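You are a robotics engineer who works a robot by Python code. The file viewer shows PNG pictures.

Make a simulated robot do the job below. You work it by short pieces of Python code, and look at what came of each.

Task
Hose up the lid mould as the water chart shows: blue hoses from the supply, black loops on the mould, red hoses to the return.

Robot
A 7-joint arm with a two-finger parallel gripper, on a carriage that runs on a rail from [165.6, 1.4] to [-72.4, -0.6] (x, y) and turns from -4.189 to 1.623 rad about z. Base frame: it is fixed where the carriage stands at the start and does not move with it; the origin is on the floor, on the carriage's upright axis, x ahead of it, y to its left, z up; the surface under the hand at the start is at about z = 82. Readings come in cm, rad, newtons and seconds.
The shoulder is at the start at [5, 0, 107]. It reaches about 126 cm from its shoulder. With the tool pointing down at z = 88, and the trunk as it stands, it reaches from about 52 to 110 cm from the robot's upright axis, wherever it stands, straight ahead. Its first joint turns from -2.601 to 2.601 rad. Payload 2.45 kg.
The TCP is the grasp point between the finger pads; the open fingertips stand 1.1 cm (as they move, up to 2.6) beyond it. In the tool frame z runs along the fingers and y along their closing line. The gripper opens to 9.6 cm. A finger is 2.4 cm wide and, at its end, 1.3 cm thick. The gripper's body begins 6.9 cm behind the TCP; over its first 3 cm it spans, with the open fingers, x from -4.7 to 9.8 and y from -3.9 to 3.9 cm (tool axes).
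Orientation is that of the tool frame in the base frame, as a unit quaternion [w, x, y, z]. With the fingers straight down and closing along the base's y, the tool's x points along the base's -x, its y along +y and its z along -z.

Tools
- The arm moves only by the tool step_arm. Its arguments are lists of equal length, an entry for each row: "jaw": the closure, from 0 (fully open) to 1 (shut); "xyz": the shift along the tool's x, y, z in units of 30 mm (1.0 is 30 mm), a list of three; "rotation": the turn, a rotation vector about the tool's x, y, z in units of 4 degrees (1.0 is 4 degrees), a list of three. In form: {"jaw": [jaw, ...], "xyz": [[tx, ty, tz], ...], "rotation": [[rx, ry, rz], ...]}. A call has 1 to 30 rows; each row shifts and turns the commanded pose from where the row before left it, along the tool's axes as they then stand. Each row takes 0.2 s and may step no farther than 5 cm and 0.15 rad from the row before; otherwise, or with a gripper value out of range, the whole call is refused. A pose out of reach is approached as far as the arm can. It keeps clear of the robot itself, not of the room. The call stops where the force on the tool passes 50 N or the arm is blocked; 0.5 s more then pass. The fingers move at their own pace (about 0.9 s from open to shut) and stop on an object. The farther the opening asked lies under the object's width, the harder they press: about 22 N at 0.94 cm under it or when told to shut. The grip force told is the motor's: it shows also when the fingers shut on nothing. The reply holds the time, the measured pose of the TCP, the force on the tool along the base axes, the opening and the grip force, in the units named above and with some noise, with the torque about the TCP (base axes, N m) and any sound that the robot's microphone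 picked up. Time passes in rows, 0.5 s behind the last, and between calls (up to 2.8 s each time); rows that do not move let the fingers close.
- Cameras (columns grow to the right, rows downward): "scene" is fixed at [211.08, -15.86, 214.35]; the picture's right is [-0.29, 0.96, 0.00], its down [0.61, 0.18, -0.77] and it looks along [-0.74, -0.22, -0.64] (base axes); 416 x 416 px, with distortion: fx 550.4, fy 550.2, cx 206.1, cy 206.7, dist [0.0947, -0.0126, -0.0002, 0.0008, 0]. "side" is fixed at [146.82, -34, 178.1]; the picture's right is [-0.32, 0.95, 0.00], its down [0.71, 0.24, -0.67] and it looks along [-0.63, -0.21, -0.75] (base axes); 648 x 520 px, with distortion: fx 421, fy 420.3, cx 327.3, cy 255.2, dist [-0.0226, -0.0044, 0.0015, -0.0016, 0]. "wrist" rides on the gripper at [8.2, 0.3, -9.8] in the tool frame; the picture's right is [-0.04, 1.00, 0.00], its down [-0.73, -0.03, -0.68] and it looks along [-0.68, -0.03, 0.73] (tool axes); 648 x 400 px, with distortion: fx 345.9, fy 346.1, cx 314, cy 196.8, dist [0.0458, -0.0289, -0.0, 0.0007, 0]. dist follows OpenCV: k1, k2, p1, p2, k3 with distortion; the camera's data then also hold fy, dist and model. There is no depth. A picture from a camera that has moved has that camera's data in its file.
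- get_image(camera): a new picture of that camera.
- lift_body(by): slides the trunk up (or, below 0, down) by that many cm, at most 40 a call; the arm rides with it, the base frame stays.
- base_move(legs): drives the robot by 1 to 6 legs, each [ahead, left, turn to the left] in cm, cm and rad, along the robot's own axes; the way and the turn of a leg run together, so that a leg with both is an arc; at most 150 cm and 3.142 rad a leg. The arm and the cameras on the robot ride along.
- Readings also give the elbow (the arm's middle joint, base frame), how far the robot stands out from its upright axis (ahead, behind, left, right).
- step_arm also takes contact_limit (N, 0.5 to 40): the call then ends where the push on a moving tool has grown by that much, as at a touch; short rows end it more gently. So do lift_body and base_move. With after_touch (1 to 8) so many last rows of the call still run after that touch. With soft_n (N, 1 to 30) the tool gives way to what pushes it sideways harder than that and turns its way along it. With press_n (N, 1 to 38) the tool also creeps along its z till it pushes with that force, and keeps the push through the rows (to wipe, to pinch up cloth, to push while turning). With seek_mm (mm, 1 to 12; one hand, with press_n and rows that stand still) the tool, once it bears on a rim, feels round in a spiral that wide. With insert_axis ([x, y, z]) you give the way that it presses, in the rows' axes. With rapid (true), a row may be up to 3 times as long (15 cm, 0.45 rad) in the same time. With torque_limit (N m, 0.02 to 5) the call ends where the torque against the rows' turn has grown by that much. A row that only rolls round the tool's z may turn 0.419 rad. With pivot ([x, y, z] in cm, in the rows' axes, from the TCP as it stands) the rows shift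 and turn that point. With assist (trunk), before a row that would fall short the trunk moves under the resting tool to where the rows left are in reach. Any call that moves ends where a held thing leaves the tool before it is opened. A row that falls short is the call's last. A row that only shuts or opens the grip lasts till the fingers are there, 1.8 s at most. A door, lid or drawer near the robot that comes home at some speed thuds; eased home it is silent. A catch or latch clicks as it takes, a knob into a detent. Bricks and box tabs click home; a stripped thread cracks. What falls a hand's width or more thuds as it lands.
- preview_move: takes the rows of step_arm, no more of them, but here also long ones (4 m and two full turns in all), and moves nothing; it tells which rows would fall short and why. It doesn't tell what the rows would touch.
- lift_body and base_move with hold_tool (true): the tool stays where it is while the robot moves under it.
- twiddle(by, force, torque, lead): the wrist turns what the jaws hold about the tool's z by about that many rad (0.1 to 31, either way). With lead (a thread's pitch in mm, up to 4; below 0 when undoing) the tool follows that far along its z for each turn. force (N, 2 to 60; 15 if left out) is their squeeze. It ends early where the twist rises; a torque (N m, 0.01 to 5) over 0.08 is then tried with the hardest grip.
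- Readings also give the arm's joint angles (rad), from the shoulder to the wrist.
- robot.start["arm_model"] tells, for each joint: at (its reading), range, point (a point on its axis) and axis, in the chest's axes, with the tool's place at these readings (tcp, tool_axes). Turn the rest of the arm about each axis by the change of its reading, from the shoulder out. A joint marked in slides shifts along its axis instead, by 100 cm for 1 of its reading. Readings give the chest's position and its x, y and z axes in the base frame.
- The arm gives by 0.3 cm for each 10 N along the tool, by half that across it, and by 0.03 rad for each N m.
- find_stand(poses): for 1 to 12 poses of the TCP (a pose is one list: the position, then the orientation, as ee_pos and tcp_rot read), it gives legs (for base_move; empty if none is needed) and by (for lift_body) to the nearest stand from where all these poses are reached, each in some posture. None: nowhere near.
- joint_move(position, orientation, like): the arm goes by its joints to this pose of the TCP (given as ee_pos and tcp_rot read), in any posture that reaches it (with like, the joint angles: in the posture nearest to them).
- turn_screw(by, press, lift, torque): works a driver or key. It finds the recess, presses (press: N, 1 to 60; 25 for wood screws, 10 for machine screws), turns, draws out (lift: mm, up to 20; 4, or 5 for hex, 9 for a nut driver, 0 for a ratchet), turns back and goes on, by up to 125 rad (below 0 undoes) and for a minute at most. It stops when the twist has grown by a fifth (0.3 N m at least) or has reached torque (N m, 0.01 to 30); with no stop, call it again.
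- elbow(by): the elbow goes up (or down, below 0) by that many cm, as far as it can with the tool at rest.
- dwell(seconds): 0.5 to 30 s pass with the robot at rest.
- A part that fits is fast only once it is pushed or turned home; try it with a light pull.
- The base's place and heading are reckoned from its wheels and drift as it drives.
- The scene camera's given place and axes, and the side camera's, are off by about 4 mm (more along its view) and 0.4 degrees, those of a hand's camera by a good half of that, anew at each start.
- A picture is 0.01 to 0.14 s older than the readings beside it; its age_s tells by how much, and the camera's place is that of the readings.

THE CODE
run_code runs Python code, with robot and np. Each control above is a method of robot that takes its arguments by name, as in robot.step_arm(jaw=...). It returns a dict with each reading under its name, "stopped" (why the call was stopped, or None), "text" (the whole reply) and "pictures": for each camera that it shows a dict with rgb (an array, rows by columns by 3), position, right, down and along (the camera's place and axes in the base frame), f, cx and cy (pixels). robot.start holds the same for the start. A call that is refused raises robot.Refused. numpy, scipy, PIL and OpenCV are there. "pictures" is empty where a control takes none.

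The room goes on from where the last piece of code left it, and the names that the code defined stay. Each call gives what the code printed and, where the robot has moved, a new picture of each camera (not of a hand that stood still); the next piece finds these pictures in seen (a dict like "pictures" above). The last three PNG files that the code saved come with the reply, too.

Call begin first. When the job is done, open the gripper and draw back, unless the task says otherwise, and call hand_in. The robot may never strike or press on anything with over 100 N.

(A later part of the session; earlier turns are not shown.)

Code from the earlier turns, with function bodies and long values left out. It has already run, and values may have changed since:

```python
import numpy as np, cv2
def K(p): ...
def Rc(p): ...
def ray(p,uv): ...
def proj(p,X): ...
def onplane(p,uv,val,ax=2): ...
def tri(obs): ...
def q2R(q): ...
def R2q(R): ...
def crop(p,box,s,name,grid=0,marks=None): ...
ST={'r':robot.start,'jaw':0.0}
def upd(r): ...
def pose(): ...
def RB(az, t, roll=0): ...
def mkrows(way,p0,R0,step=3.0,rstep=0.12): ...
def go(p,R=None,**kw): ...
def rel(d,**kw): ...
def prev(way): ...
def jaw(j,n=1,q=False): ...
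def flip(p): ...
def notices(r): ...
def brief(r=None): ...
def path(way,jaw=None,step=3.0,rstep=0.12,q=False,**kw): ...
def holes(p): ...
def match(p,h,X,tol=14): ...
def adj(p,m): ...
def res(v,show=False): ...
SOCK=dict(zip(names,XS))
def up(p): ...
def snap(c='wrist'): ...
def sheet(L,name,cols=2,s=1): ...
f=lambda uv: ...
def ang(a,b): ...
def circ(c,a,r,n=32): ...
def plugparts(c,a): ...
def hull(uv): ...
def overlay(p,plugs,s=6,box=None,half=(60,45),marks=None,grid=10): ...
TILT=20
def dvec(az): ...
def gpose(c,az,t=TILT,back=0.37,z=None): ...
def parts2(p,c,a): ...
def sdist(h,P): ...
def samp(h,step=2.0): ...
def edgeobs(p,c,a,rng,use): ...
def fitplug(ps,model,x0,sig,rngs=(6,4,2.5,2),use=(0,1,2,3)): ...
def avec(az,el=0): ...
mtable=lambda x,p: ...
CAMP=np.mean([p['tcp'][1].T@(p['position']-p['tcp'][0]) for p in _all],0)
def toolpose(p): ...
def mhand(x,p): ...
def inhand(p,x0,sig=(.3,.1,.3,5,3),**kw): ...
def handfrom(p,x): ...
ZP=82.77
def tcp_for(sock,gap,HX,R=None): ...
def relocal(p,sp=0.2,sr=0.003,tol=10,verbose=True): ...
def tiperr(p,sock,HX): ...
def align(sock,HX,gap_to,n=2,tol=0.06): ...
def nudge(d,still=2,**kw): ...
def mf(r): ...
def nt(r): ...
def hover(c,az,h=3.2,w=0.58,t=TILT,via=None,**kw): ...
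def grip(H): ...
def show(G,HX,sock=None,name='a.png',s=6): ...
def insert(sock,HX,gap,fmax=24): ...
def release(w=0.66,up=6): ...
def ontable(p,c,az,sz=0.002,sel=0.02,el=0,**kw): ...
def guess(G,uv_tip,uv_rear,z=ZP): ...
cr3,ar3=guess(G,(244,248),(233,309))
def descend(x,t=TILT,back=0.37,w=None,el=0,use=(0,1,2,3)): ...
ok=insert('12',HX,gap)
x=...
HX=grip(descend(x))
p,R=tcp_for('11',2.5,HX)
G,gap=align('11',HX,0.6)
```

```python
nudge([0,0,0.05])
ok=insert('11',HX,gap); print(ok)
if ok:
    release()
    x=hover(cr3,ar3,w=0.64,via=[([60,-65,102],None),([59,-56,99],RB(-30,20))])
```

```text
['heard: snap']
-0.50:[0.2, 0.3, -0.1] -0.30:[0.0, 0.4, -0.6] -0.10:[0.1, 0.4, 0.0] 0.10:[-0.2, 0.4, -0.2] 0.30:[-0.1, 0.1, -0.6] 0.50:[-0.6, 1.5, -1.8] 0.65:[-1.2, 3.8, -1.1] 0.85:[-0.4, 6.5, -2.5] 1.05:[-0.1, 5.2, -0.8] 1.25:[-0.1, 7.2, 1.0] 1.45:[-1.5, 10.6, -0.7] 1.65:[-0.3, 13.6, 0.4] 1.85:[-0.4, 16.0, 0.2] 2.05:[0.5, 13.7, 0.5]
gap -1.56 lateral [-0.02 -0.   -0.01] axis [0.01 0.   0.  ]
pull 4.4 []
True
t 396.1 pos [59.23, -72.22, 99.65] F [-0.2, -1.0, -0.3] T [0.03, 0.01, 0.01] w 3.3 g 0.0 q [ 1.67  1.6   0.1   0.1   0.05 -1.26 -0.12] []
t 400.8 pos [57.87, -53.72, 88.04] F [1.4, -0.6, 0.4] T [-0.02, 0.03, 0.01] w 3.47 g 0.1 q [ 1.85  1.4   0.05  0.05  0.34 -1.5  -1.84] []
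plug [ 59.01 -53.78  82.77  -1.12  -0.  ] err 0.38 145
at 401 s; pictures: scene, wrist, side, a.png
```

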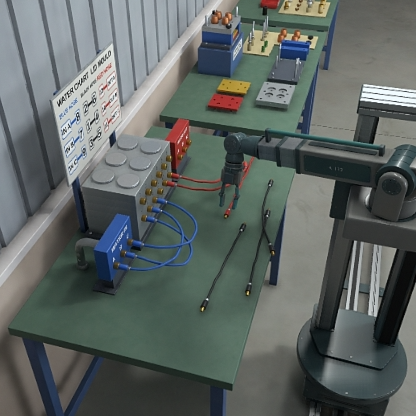

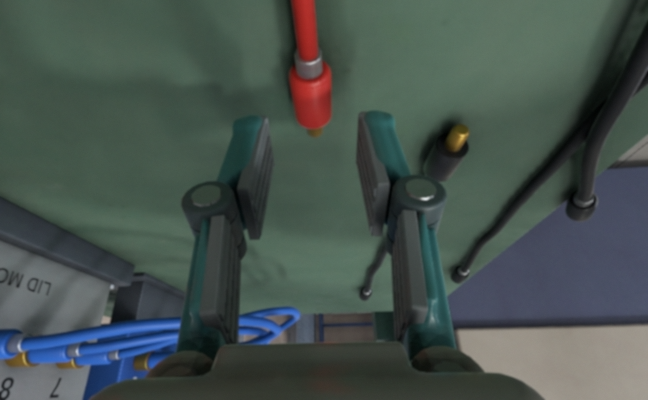

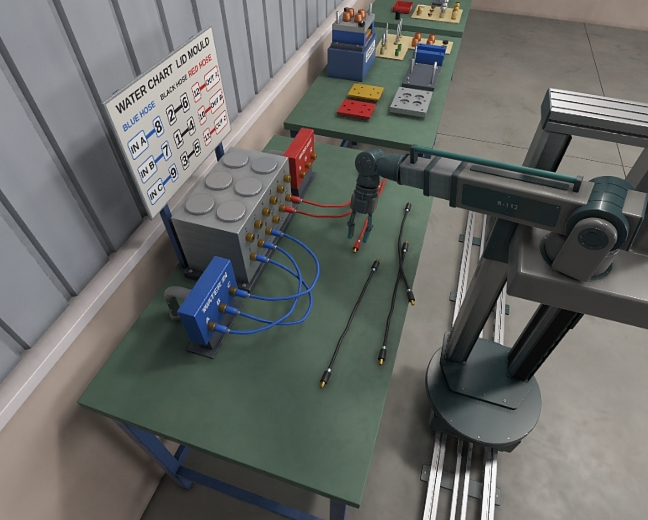

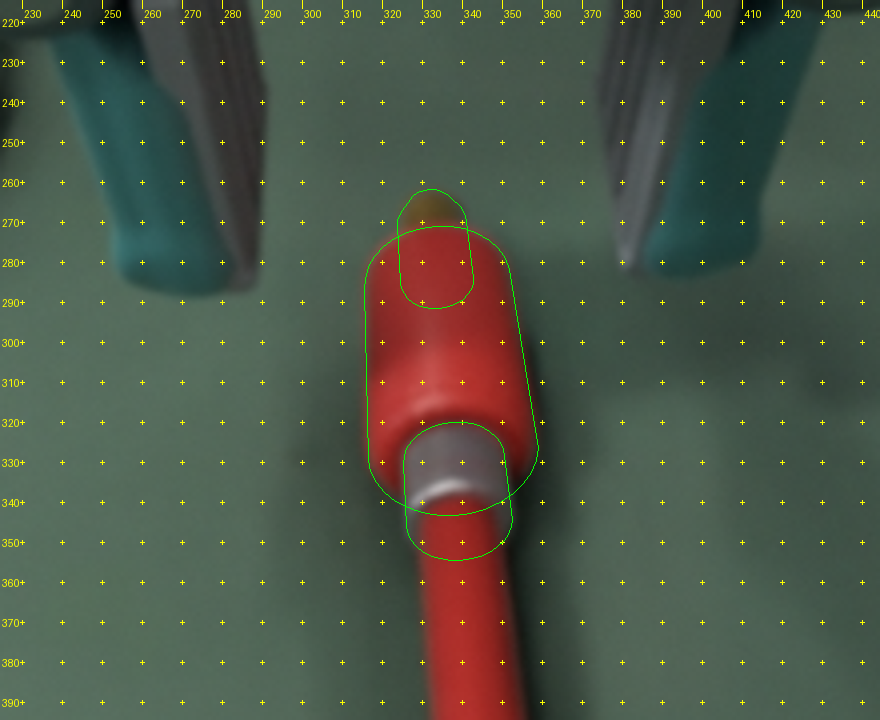

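```python
HX=grip(descend(x))
rel([1,0,5],step=1.5,q=True)
p,R=tcp_for('10',2.5,HX)
path([([65,-56,94],RB(-20,20)),([65.5,-63,96],RB(-65,20)),(p,R)],step=2,rstep=0.1)
G,gap=align('10',HX,0.6); show(G,HX,'10');
```

```text
t 403.1 pos [57.83, -53.69, 85.06] F [-0.3, 0.9, 0.6] T [0.03, -0.02, 0.01] w 3.47 g 0.1 q [ 1.84  1.35  0.06  0.06  0.34 -1.45 -1.88] []
plug [ 58.89 -53.79  82.77  -1.06  -0.  ] err 0.36 121
H [-0.32  0.03  2.52 19.8   0.41] drop 2.27 fwd 1.15 side 0.01
plug [ 58.69 -53.86  82.77  -0.69  -0.  ] err 0.73 120
H [-0.18  0.04  2.1  19.72  0.71] drop 1.92 fwd 0.88 side 0.02
t 404.6 pos [57.92, -53.81, 84.83] F [0.9, 0.7, 1.1] T [0.0, 0.0, 0.01] w 1.76 g 22.0 q [ 1.84  1.35  0.06  0.06  0.34 -1.44 -1.88] ['mean force: [-0.23, 0.3, 0.76]']
t 409.9 pos [64.48, -70.48, 93.79] F [0.4, 0.4, -0.4] T [-0.01, 0.01, 0.07] w 1.79 g 22.1 q [ 1.59  1.52  0.09  0.09  0.02 -1.17 -0.03] []
holes [('2', np.float64(1.06)), ('6', np.float64(1.03)), ('10', np.float64(0.96))] shift [ 0.11  0.01 -0.05] rot [-0.03  0.08 -0.01] res 0.15
gap 2.64 lateral [-0.2  -0.    0.06] axis [-0. -0.  0.]
gap 0.59 lateral [ 0.06  0.   -0.09] axis [-0. -0.  0.]
gap 0.66 lateral [-0.06 -0.    0.09] axis [-0.  0.  0.]
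at 412 s; pictures: scene, wrist, side, b.png, a.png
```

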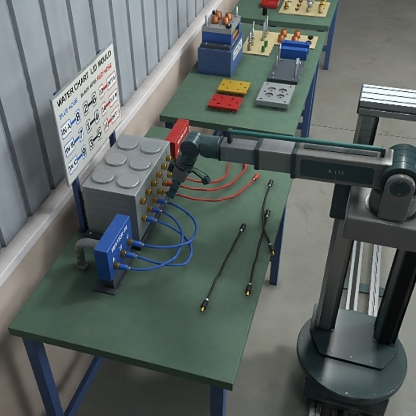

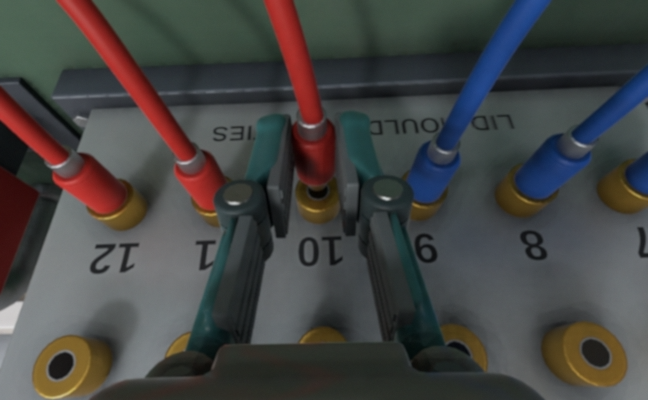

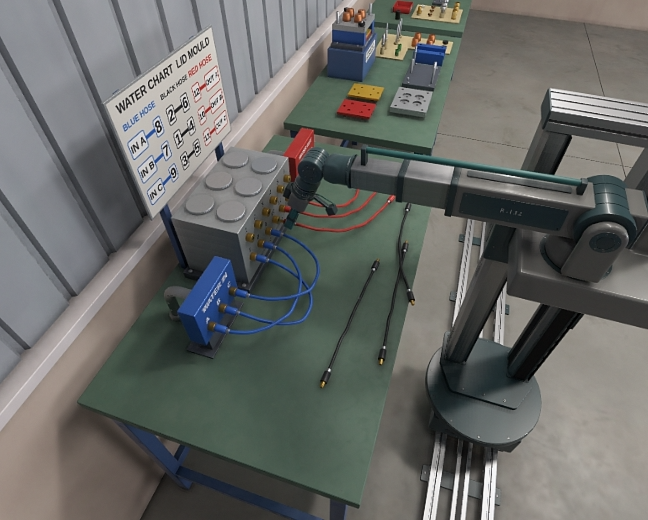

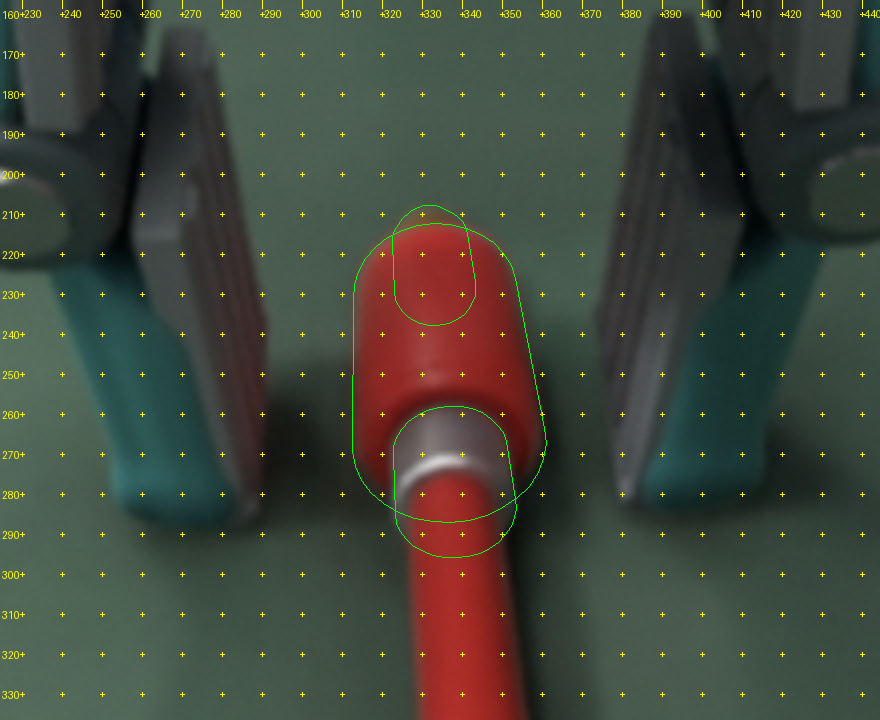

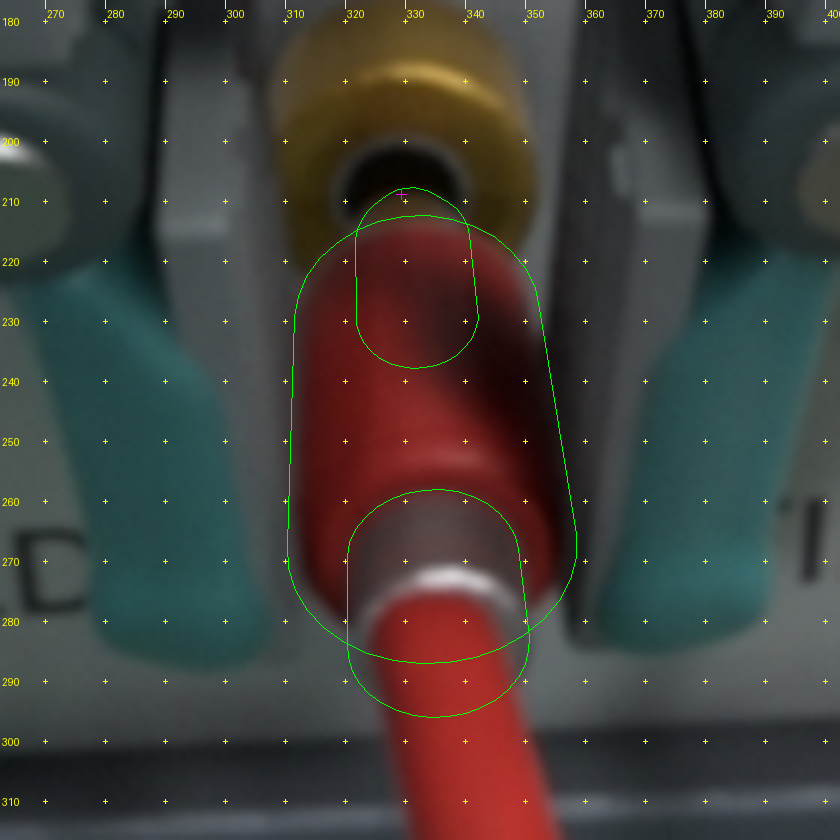

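```python
nudge([0.04,0,0.05])
ok=insert('10',HX,gap-0.2); print(ok)
if ok:
    release()
    path([([65,-66,104],None),([66,-58,110],RB(-90,10))],jaw=0.0)
    a=snap('side'); crop(a,(230,130,470,410),5,'a.png',grid=20)
```

```text
['heard: snap']
-0.26:[0.2, 0.2, -0.0] -0.06:[-0.5, -0.3, 0.1] 0.14:[-0.4, 1.6, 1.1] 0.29:[-0.4, 1.9, 2.1] 0.44:[0.3, 3.8, 0.7] 0.59:[0.8, 4.9, 0.1] 0.74:[0.2, 4.2, 0.2] 0.94:[0.4, 5.6, 0.0] 1.14:[-0.8, 9.9, 0.1] 1.34:[-0.9, 11.3, 0.2] 1.54:[-0.7, 14.7, -0.5] 1.74:[-0.6, 16.1, 1.6] 1.94:[0.5, 12.9, -0.5]
gap -1.22 lateral [-0.04 -0.    0.18] axis [-0.    0.    0.01]
pull 7.1 []
True
t 433.7 pos [64.51, -72.34, 99.65] F [0.6, -0.1, 0.2] T [-0.01, -0.02, -0.02] w 3.27 g 0.1 q [ 1.59  1.6   0.1   0.1   0.01 -1.26 -0.03] []
t 435.7 pos [65.9, -57.96, 109.96] F [0.7, -0.4, 0.8] T [-0.01, -0.02, 0.0] w 9.56 g 0.1 q [ 1.57  1.81  0.05  0.05 -0.   -1.63  0.01] []
at 436 s; pictures: scene, wrist, side, a.png
```

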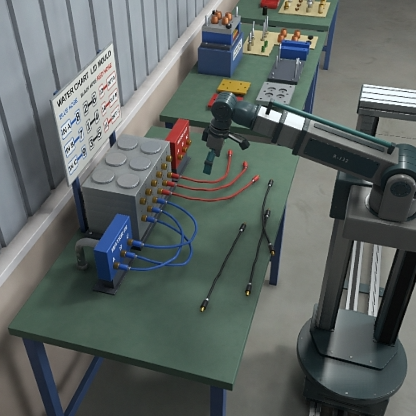

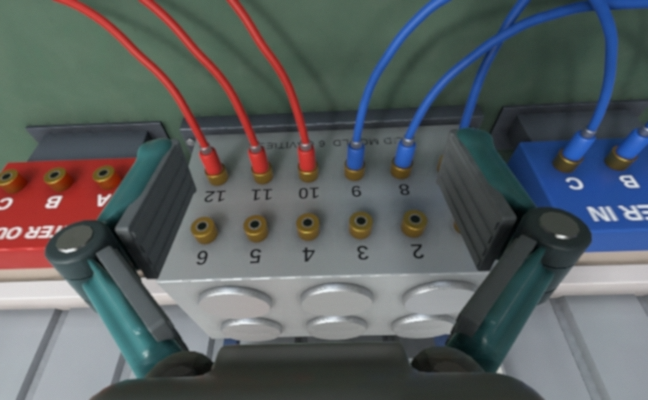

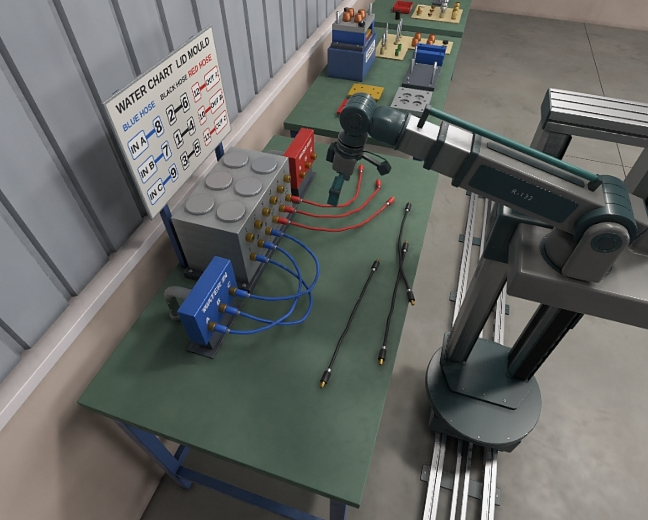

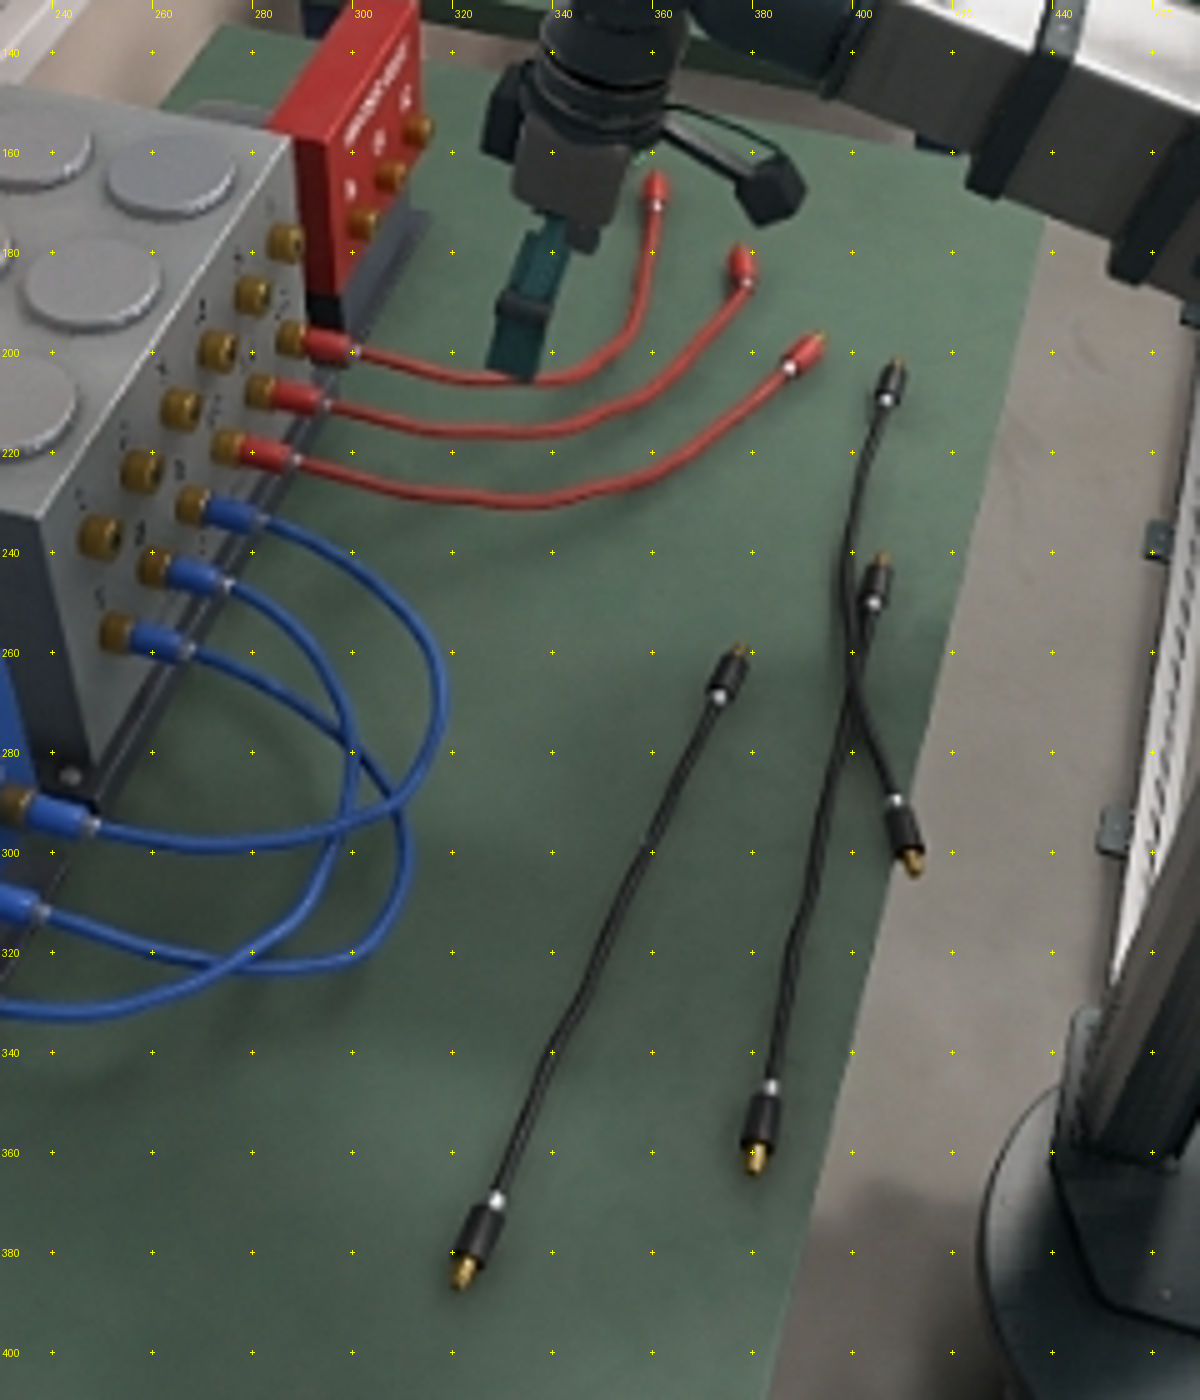

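```python
go([75,-60,112],RB(-90,20),q=True)
r=upd(robot.base_move(legs=[[-45,0,0]])); brief(); print(r['robot x, y, heading'])
VN=[]
for p,R in [([36,-67,103],RB(-90,22)),([52,-67,108],RB(-90,20)),([66,-67,108],RB(-90,22)),([72,-67,107],RB(-100,22))]:
    go(p,R,q=True); upd(robot.dwell(seconds=0.5)); VN.append(snap()); relocal(VN[-1],sp=1,sr=0.01,tol=22)
sheet(VN,'a.png')
```

```text
t 439.8 pos [31.02, -59.99, 111.9] F [-0.9, 0.0, -0.2] T [0.03, 0.0, 0.0] w 9.56 g 0.1 q [ 1.39  1.83  0.05  0.05 -0.07 -1.49  0.18] []
[16.21, 0.1, 0.009]
holes [('6', np.float64(0.87)), ('OA', np.float64(0.86)), ('OB', np.float64(0.85)), ('OC', np.float64(0.83))] shift [ 0.14 -0.03  0.18] rot [ 0.17 -0.27  0.08] res 0.08
holes [('3', np.float64(0.83)), ('5', np.float64(0.89)), ('6', np.float64(0.87)), ('OA', np.float64(0.78)), ('OB', np.float64(0.8)), ('OC', np.float64(0.8))] shift [-0.01 -0.11  0.09] rot [0.09 0.06 0.05] res 0.18
holes [('1', np.float64(0.85)), ('3', np.float64(0.86)), ('4', np.float64(0.88)), ('5', np.float64(0.85)), ('OA', np.float64(0.76))] shift [-0.07 -0.03  0.04] rot [ 0.19  0.   -0.04] res 0.06
holes [('2', np.float64(0.9)), ('3', np.float64(0.88)), ('4', np.float64(0.84)), ('OA', np.float64(0.77))] shift [ 0.11 -0.05  0.  ] rot [-0.02  0.01  0.06] res 0.01
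at 448 s; pictures: scene, wrist, side, a.png
```

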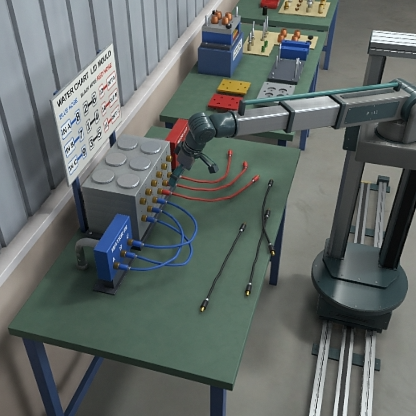

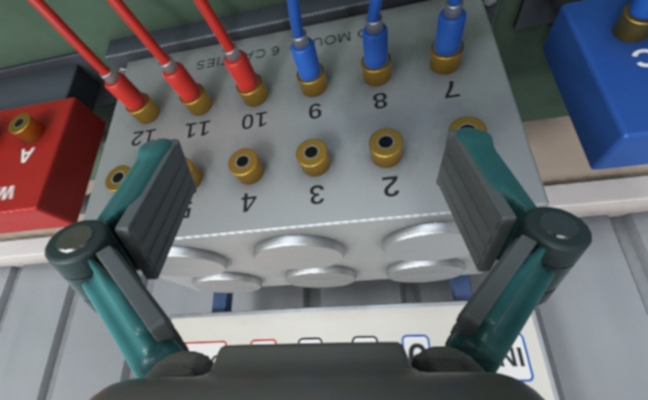

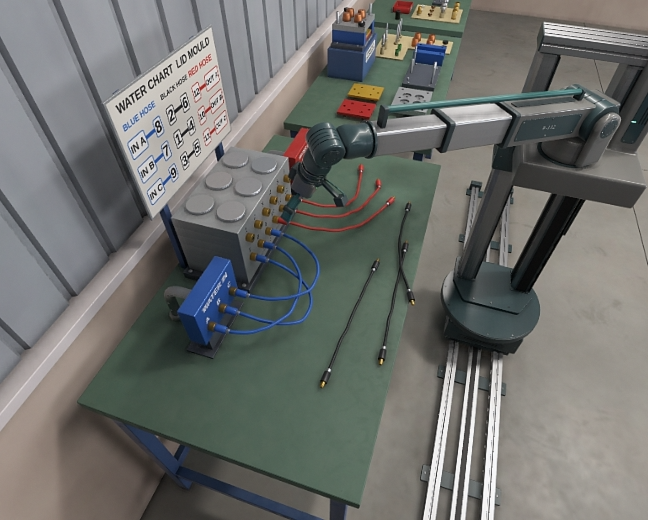

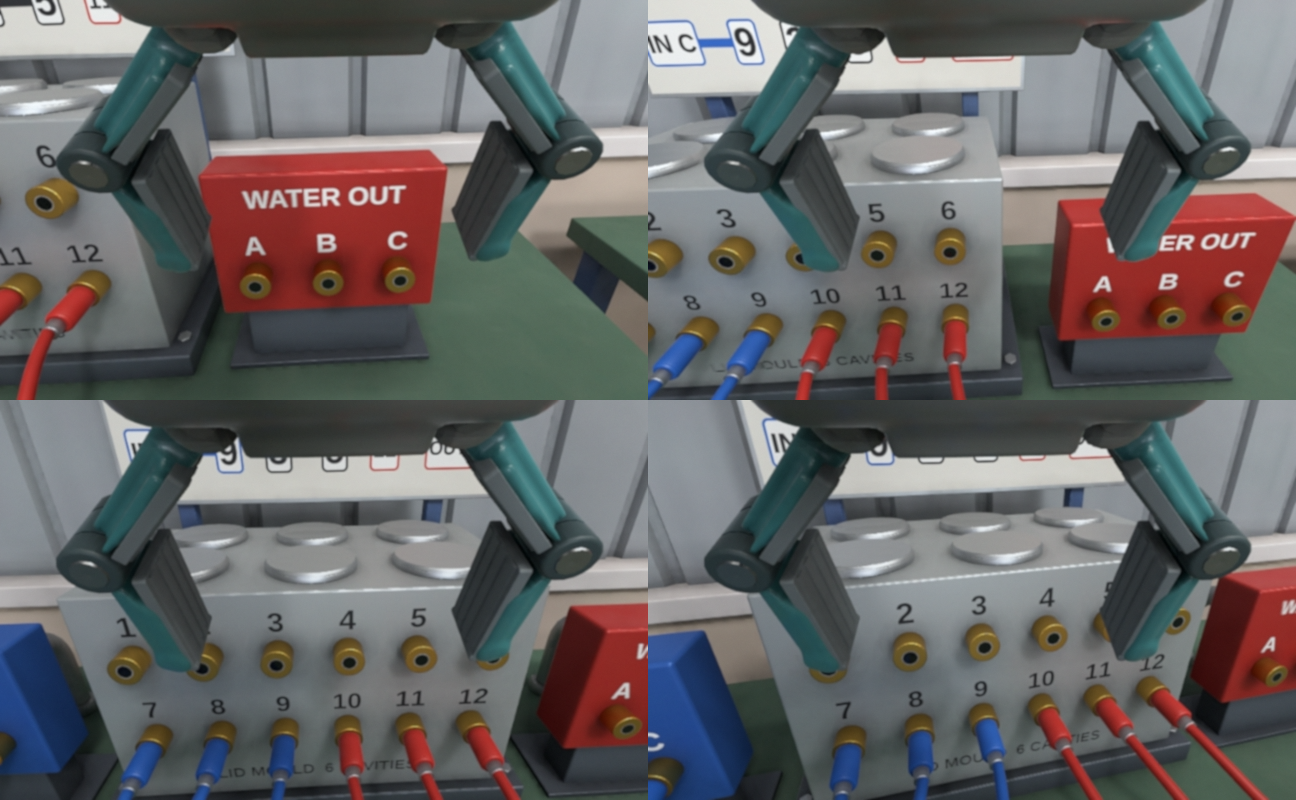

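```python
SOCK['OA']=np.array([41.81,-76.99,91.88]);SOCK['OB']=np.array([36.31,-77.04,91.88]);SOCK['OC']=np.array([30.80,-77.09,91.88])
path([([70,-58,107],RB(-120,10)),([68,-45,97],RB(180,-5))],jaw=0.0)
G=snap(); crop(G,(0,0,648,400),2,'a.png',grid=50)
```

```text
t 450.8 pos [67.84, -45.15, 96.92] F [-0.2, 0.3, 0.5] T [-0.01, 0.02, -0.01] w 9.56 g 0.1 q [ 0.8   1.58  0.09  0.09  0.06 -1.52  2.35] []
at 451 s; pictures: scene, wrist, side, a.png
```

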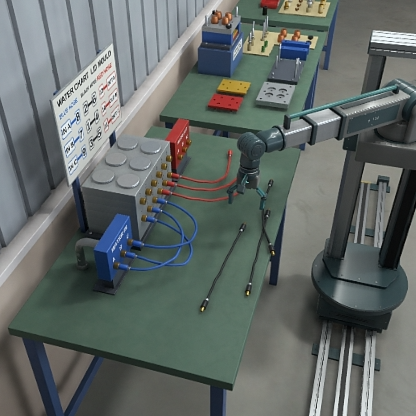

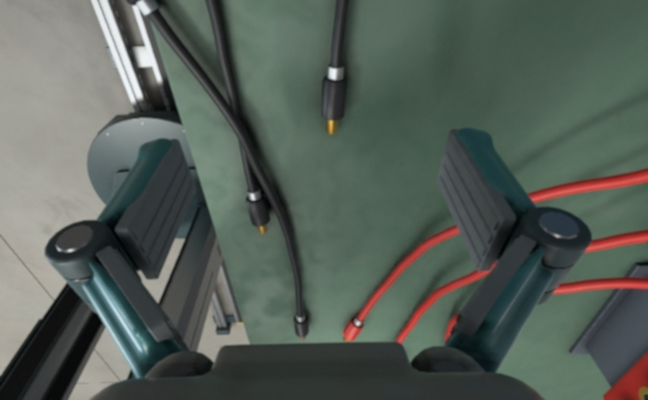

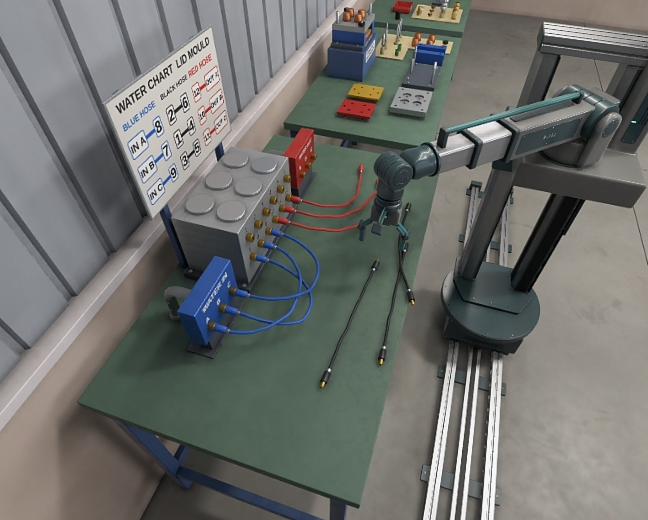

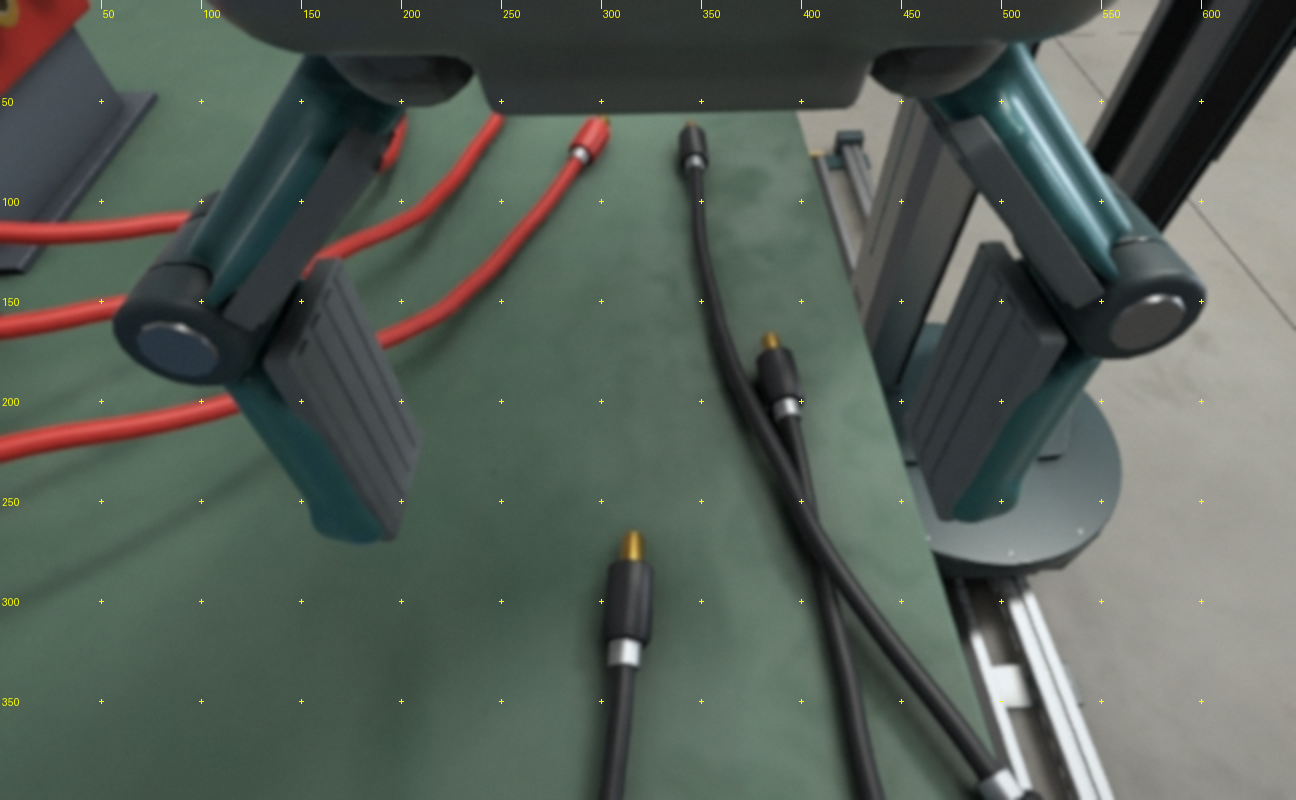

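```python
ck3,ak3=guess(G,(316.5,266),(311,333)); ck2,ak2=guess(G,(384,167),(394,209)); ck1,ak1=guess(G,(345,62),(347,84))
x=hover(ck3,ak3,w=0.6)
```

```text
guess [ 65.1  -46.49  82.77] 175.1 len 5.07
guess [ 54.81 -39.48  82.77] -177.7 len 5.07
guess [ 36.04 -42.22  82.77] 179.2 len 4.82
t 453.1 pos [66.21, -46.67, 88.17] F [0.1, -0.4, 0.0] T [0.03, -0.02, -0.03] w 3.8 g 0.1 q [ 0.74  1.44  0.13  0.13 -0.21 -1.72  2.49] []
plug [ 65.27 -46.55  82.77 175.23  -0.  ] err 0.4 141
at 453 s; pictures: scene, wrist, side, a.png
```

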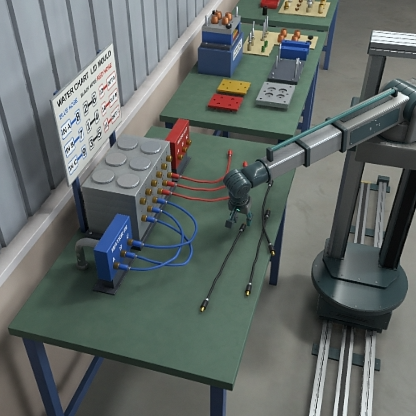

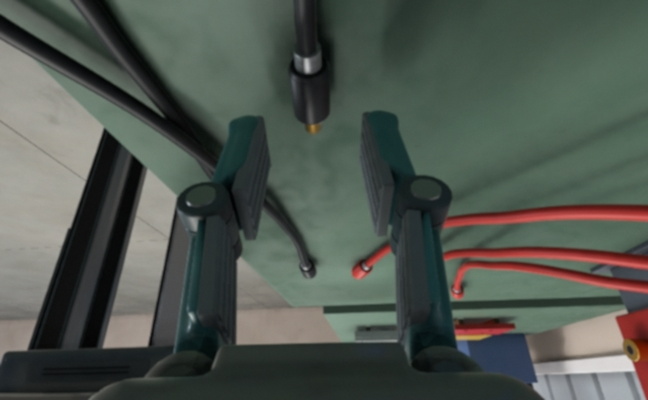

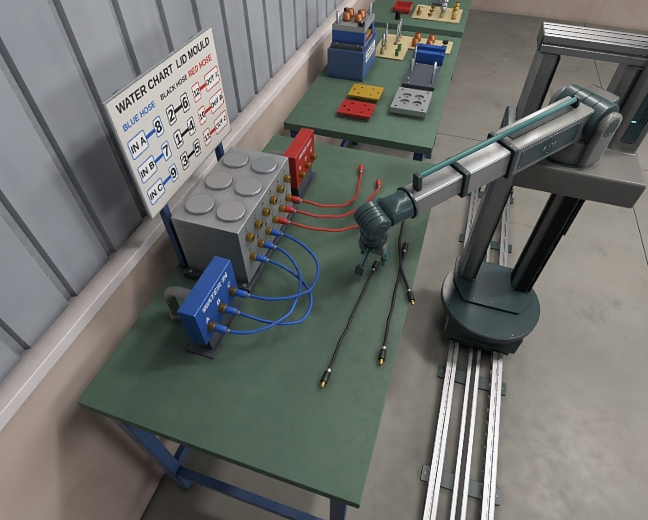

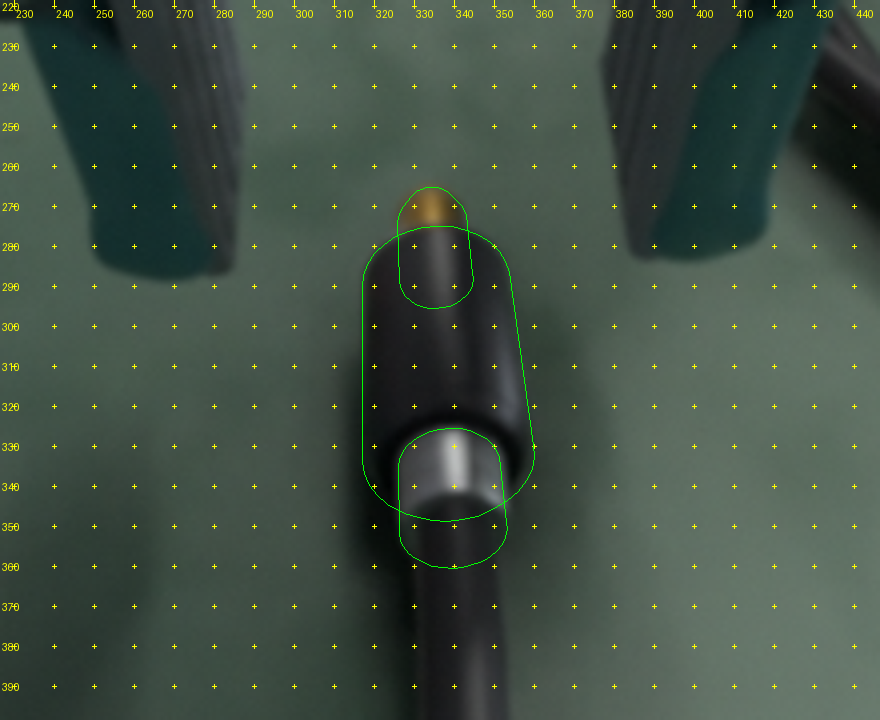

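```python
def blend(H,drop0=2.16,w=0.4):
    # the drop is known better from the table height than from one noisy pose: slide the plug along the line of sight
    H=H.copy(); b=np.radians(H[3]); dn=np.array([np.sin(b),0,np.cos(b)]); d=H[:3]@dn; v=H[:3]-CAMP; v[1]=0
    H[:3]+=v*((drop0+w*(d-drop0))-d)/(v@dn); return H
HX=blend(grip(descend(x))); print(HX)
rel([0,0,7],step=1.5,q=True)
p,R=tcp_for('4',2.5,HX)
path([([64,-50,101],RB(200,20)),([64,-60,103],RB(250,20)),(p,R)],step=2,rstep=0.1)
G,gap=align('4',HX,0.6); show(G,HX,'4');
```

```text
t 455.3 pos [66.43, -46.75, 85.14] F [0.6, 0.2, 0.9] T [0.02, -0.04, -0.01] w 3.8 g 0.0 q [ 0.74  1.4   0.13  0.13 -0.21 -1.68  2.5 ] []
plug [ 65.17 -46.6   82.77 175.15   0.01] err 0.42 131
H [-0.54 -0.01  2.71 19.9   0.22] drop 2.37 fwd 1.43 side -0.02
plug [ 65.42 -46.43  82.77 175.18   0.  ] err 0.46 129
H [-0.17 -0.04  2.22 19.86  0.19] drop 2.03 fwd 0.92 side -0.05
t 456.9 pos [66.08, -46.63, 84.83] F [0.0, 1.4, -0.1] T [-0.01, 0.03, -0.05] w 1.8 g 22.0 q [ 0.74  1.4   0.13  0.13 -0.21 -1.67  2.5 ] ['mean force: [0.14, 0.22, 0.61]']
[-0.25  0.11  2.33 19.86  0.  ]
t 463.1 pos [64.59, -70.57, 101.67] F [-1.1, 0.0, -0.8] T [-0.04, -0.02, -0.02] w 1.76 g 21.7 q [ 0.98  1.62  0.16  0.16 -0.2  -1.34  0.61] []
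holes [('1', np.float64(0.93)), ('2', np.float64(0.98)), ('4', np.float64(0.97)), ('6', np.float64(0.96))] shift [-0.08 -0.02 -0.01] rot [ 0.    0.1  -0.05] res 0.14
gap 2.44 lateral [0.   0.   0.08] axis [0. 0. 0.]
gap 0.56 lateral [0.03 0.   0.03] axis [0.01 0.   0.  ]
at 465 s; pictures: scene, wrist, side, b.png, a.png
```

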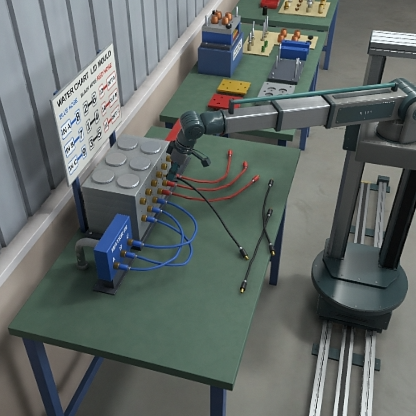

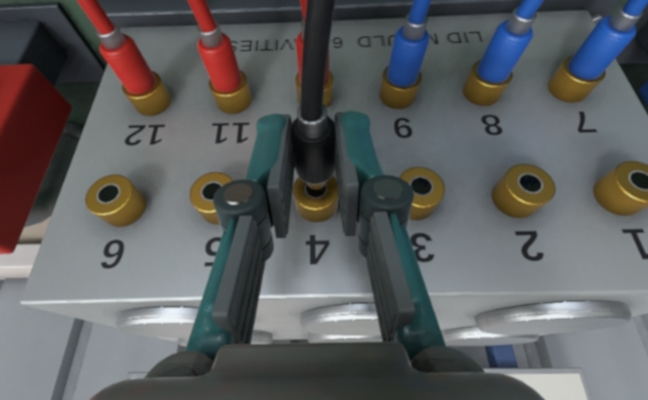

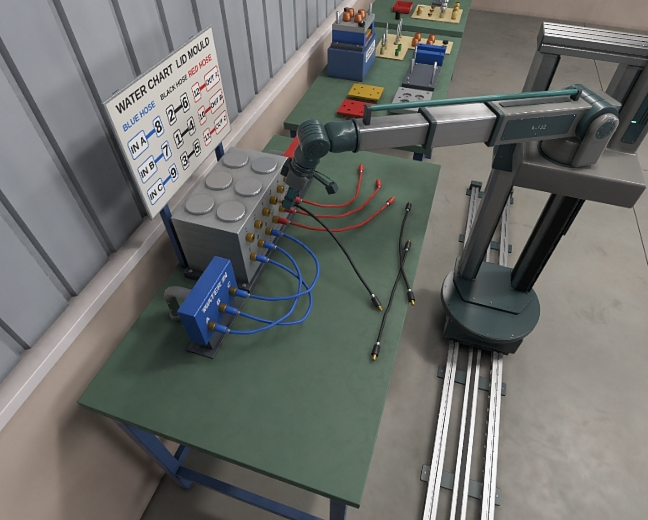

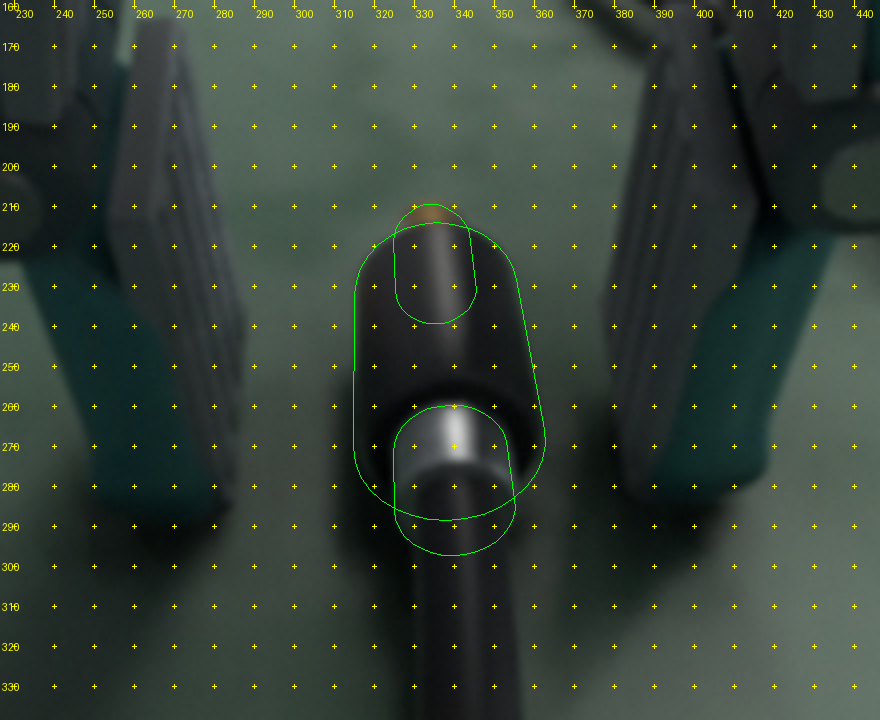

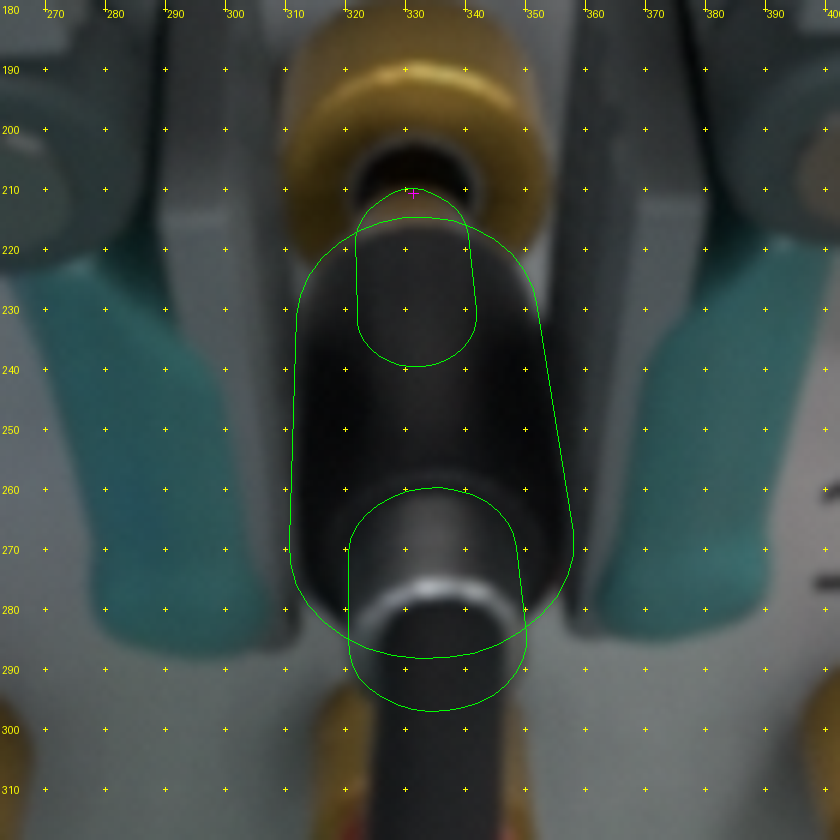

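```python
ok=insert('4',HX,gap); print(ok)
if ok:
    release()
    path([([66,-66,110],None),([72,-52,106],RB(-20,5)),([76,-46,99],RB(30,-8))],jaw=0.0)
    G=snap(); crop(G,(0,0,648,400),2,'a.png',grid=50)
    a=snap('side'); crop(a,(230,130,470,410),4,'b.png',grid=20)
```

```text
['heard: snap']
-0.36:[-0.1, -0.4, 0.3] -0.16:[-0.2, -0.0, -0.0] 0.04:[-0.1, -0.3, 0.1] 0.24:[-0.0, -0.2, 0.2] 0.44:[-0.4, 1.5, 0.9] 0.64:[-2.2, 4.8, -0.4] 0.79:[-0.9, 6.2, -0.3] 0.99:[-0.5, 4.6, -0.1] 1.19:[-0.4, 7.6, -0.2] 1.39:[0.3, 10.6, -0.6] 1.59:[0.2, 13.3, -0.7] 1.79:[-0.4, 15.2, 1.0] 1.99:[0.1, 12.3, -1.2]
gap -1.5 lateral [0. 0. 0.] axis [0. 0. 0.]
pull 6.3 []
True
t 485.9 pos [64.72, -72.39, 107.18] F [-0.6, -0.8, -0.2] T [0.02, -0.01, 0.0] w 3.29 g 0.1 q [ 0.99  1.7   0.17  0.17 -0.19 -1.41  0.58] []
t 490.7 pos [75.92, -46.05, 99.04] F [0.3, -0.5, 0.1] T [0.01, -0.01, -0.01] w 9.6 g 0.0 q [ 0.67  1.61  0.13  0.13 -0.13 -1.65 -1.19] []
at 491 s; pictures: scene, wrist, side, a.png, b.png
```

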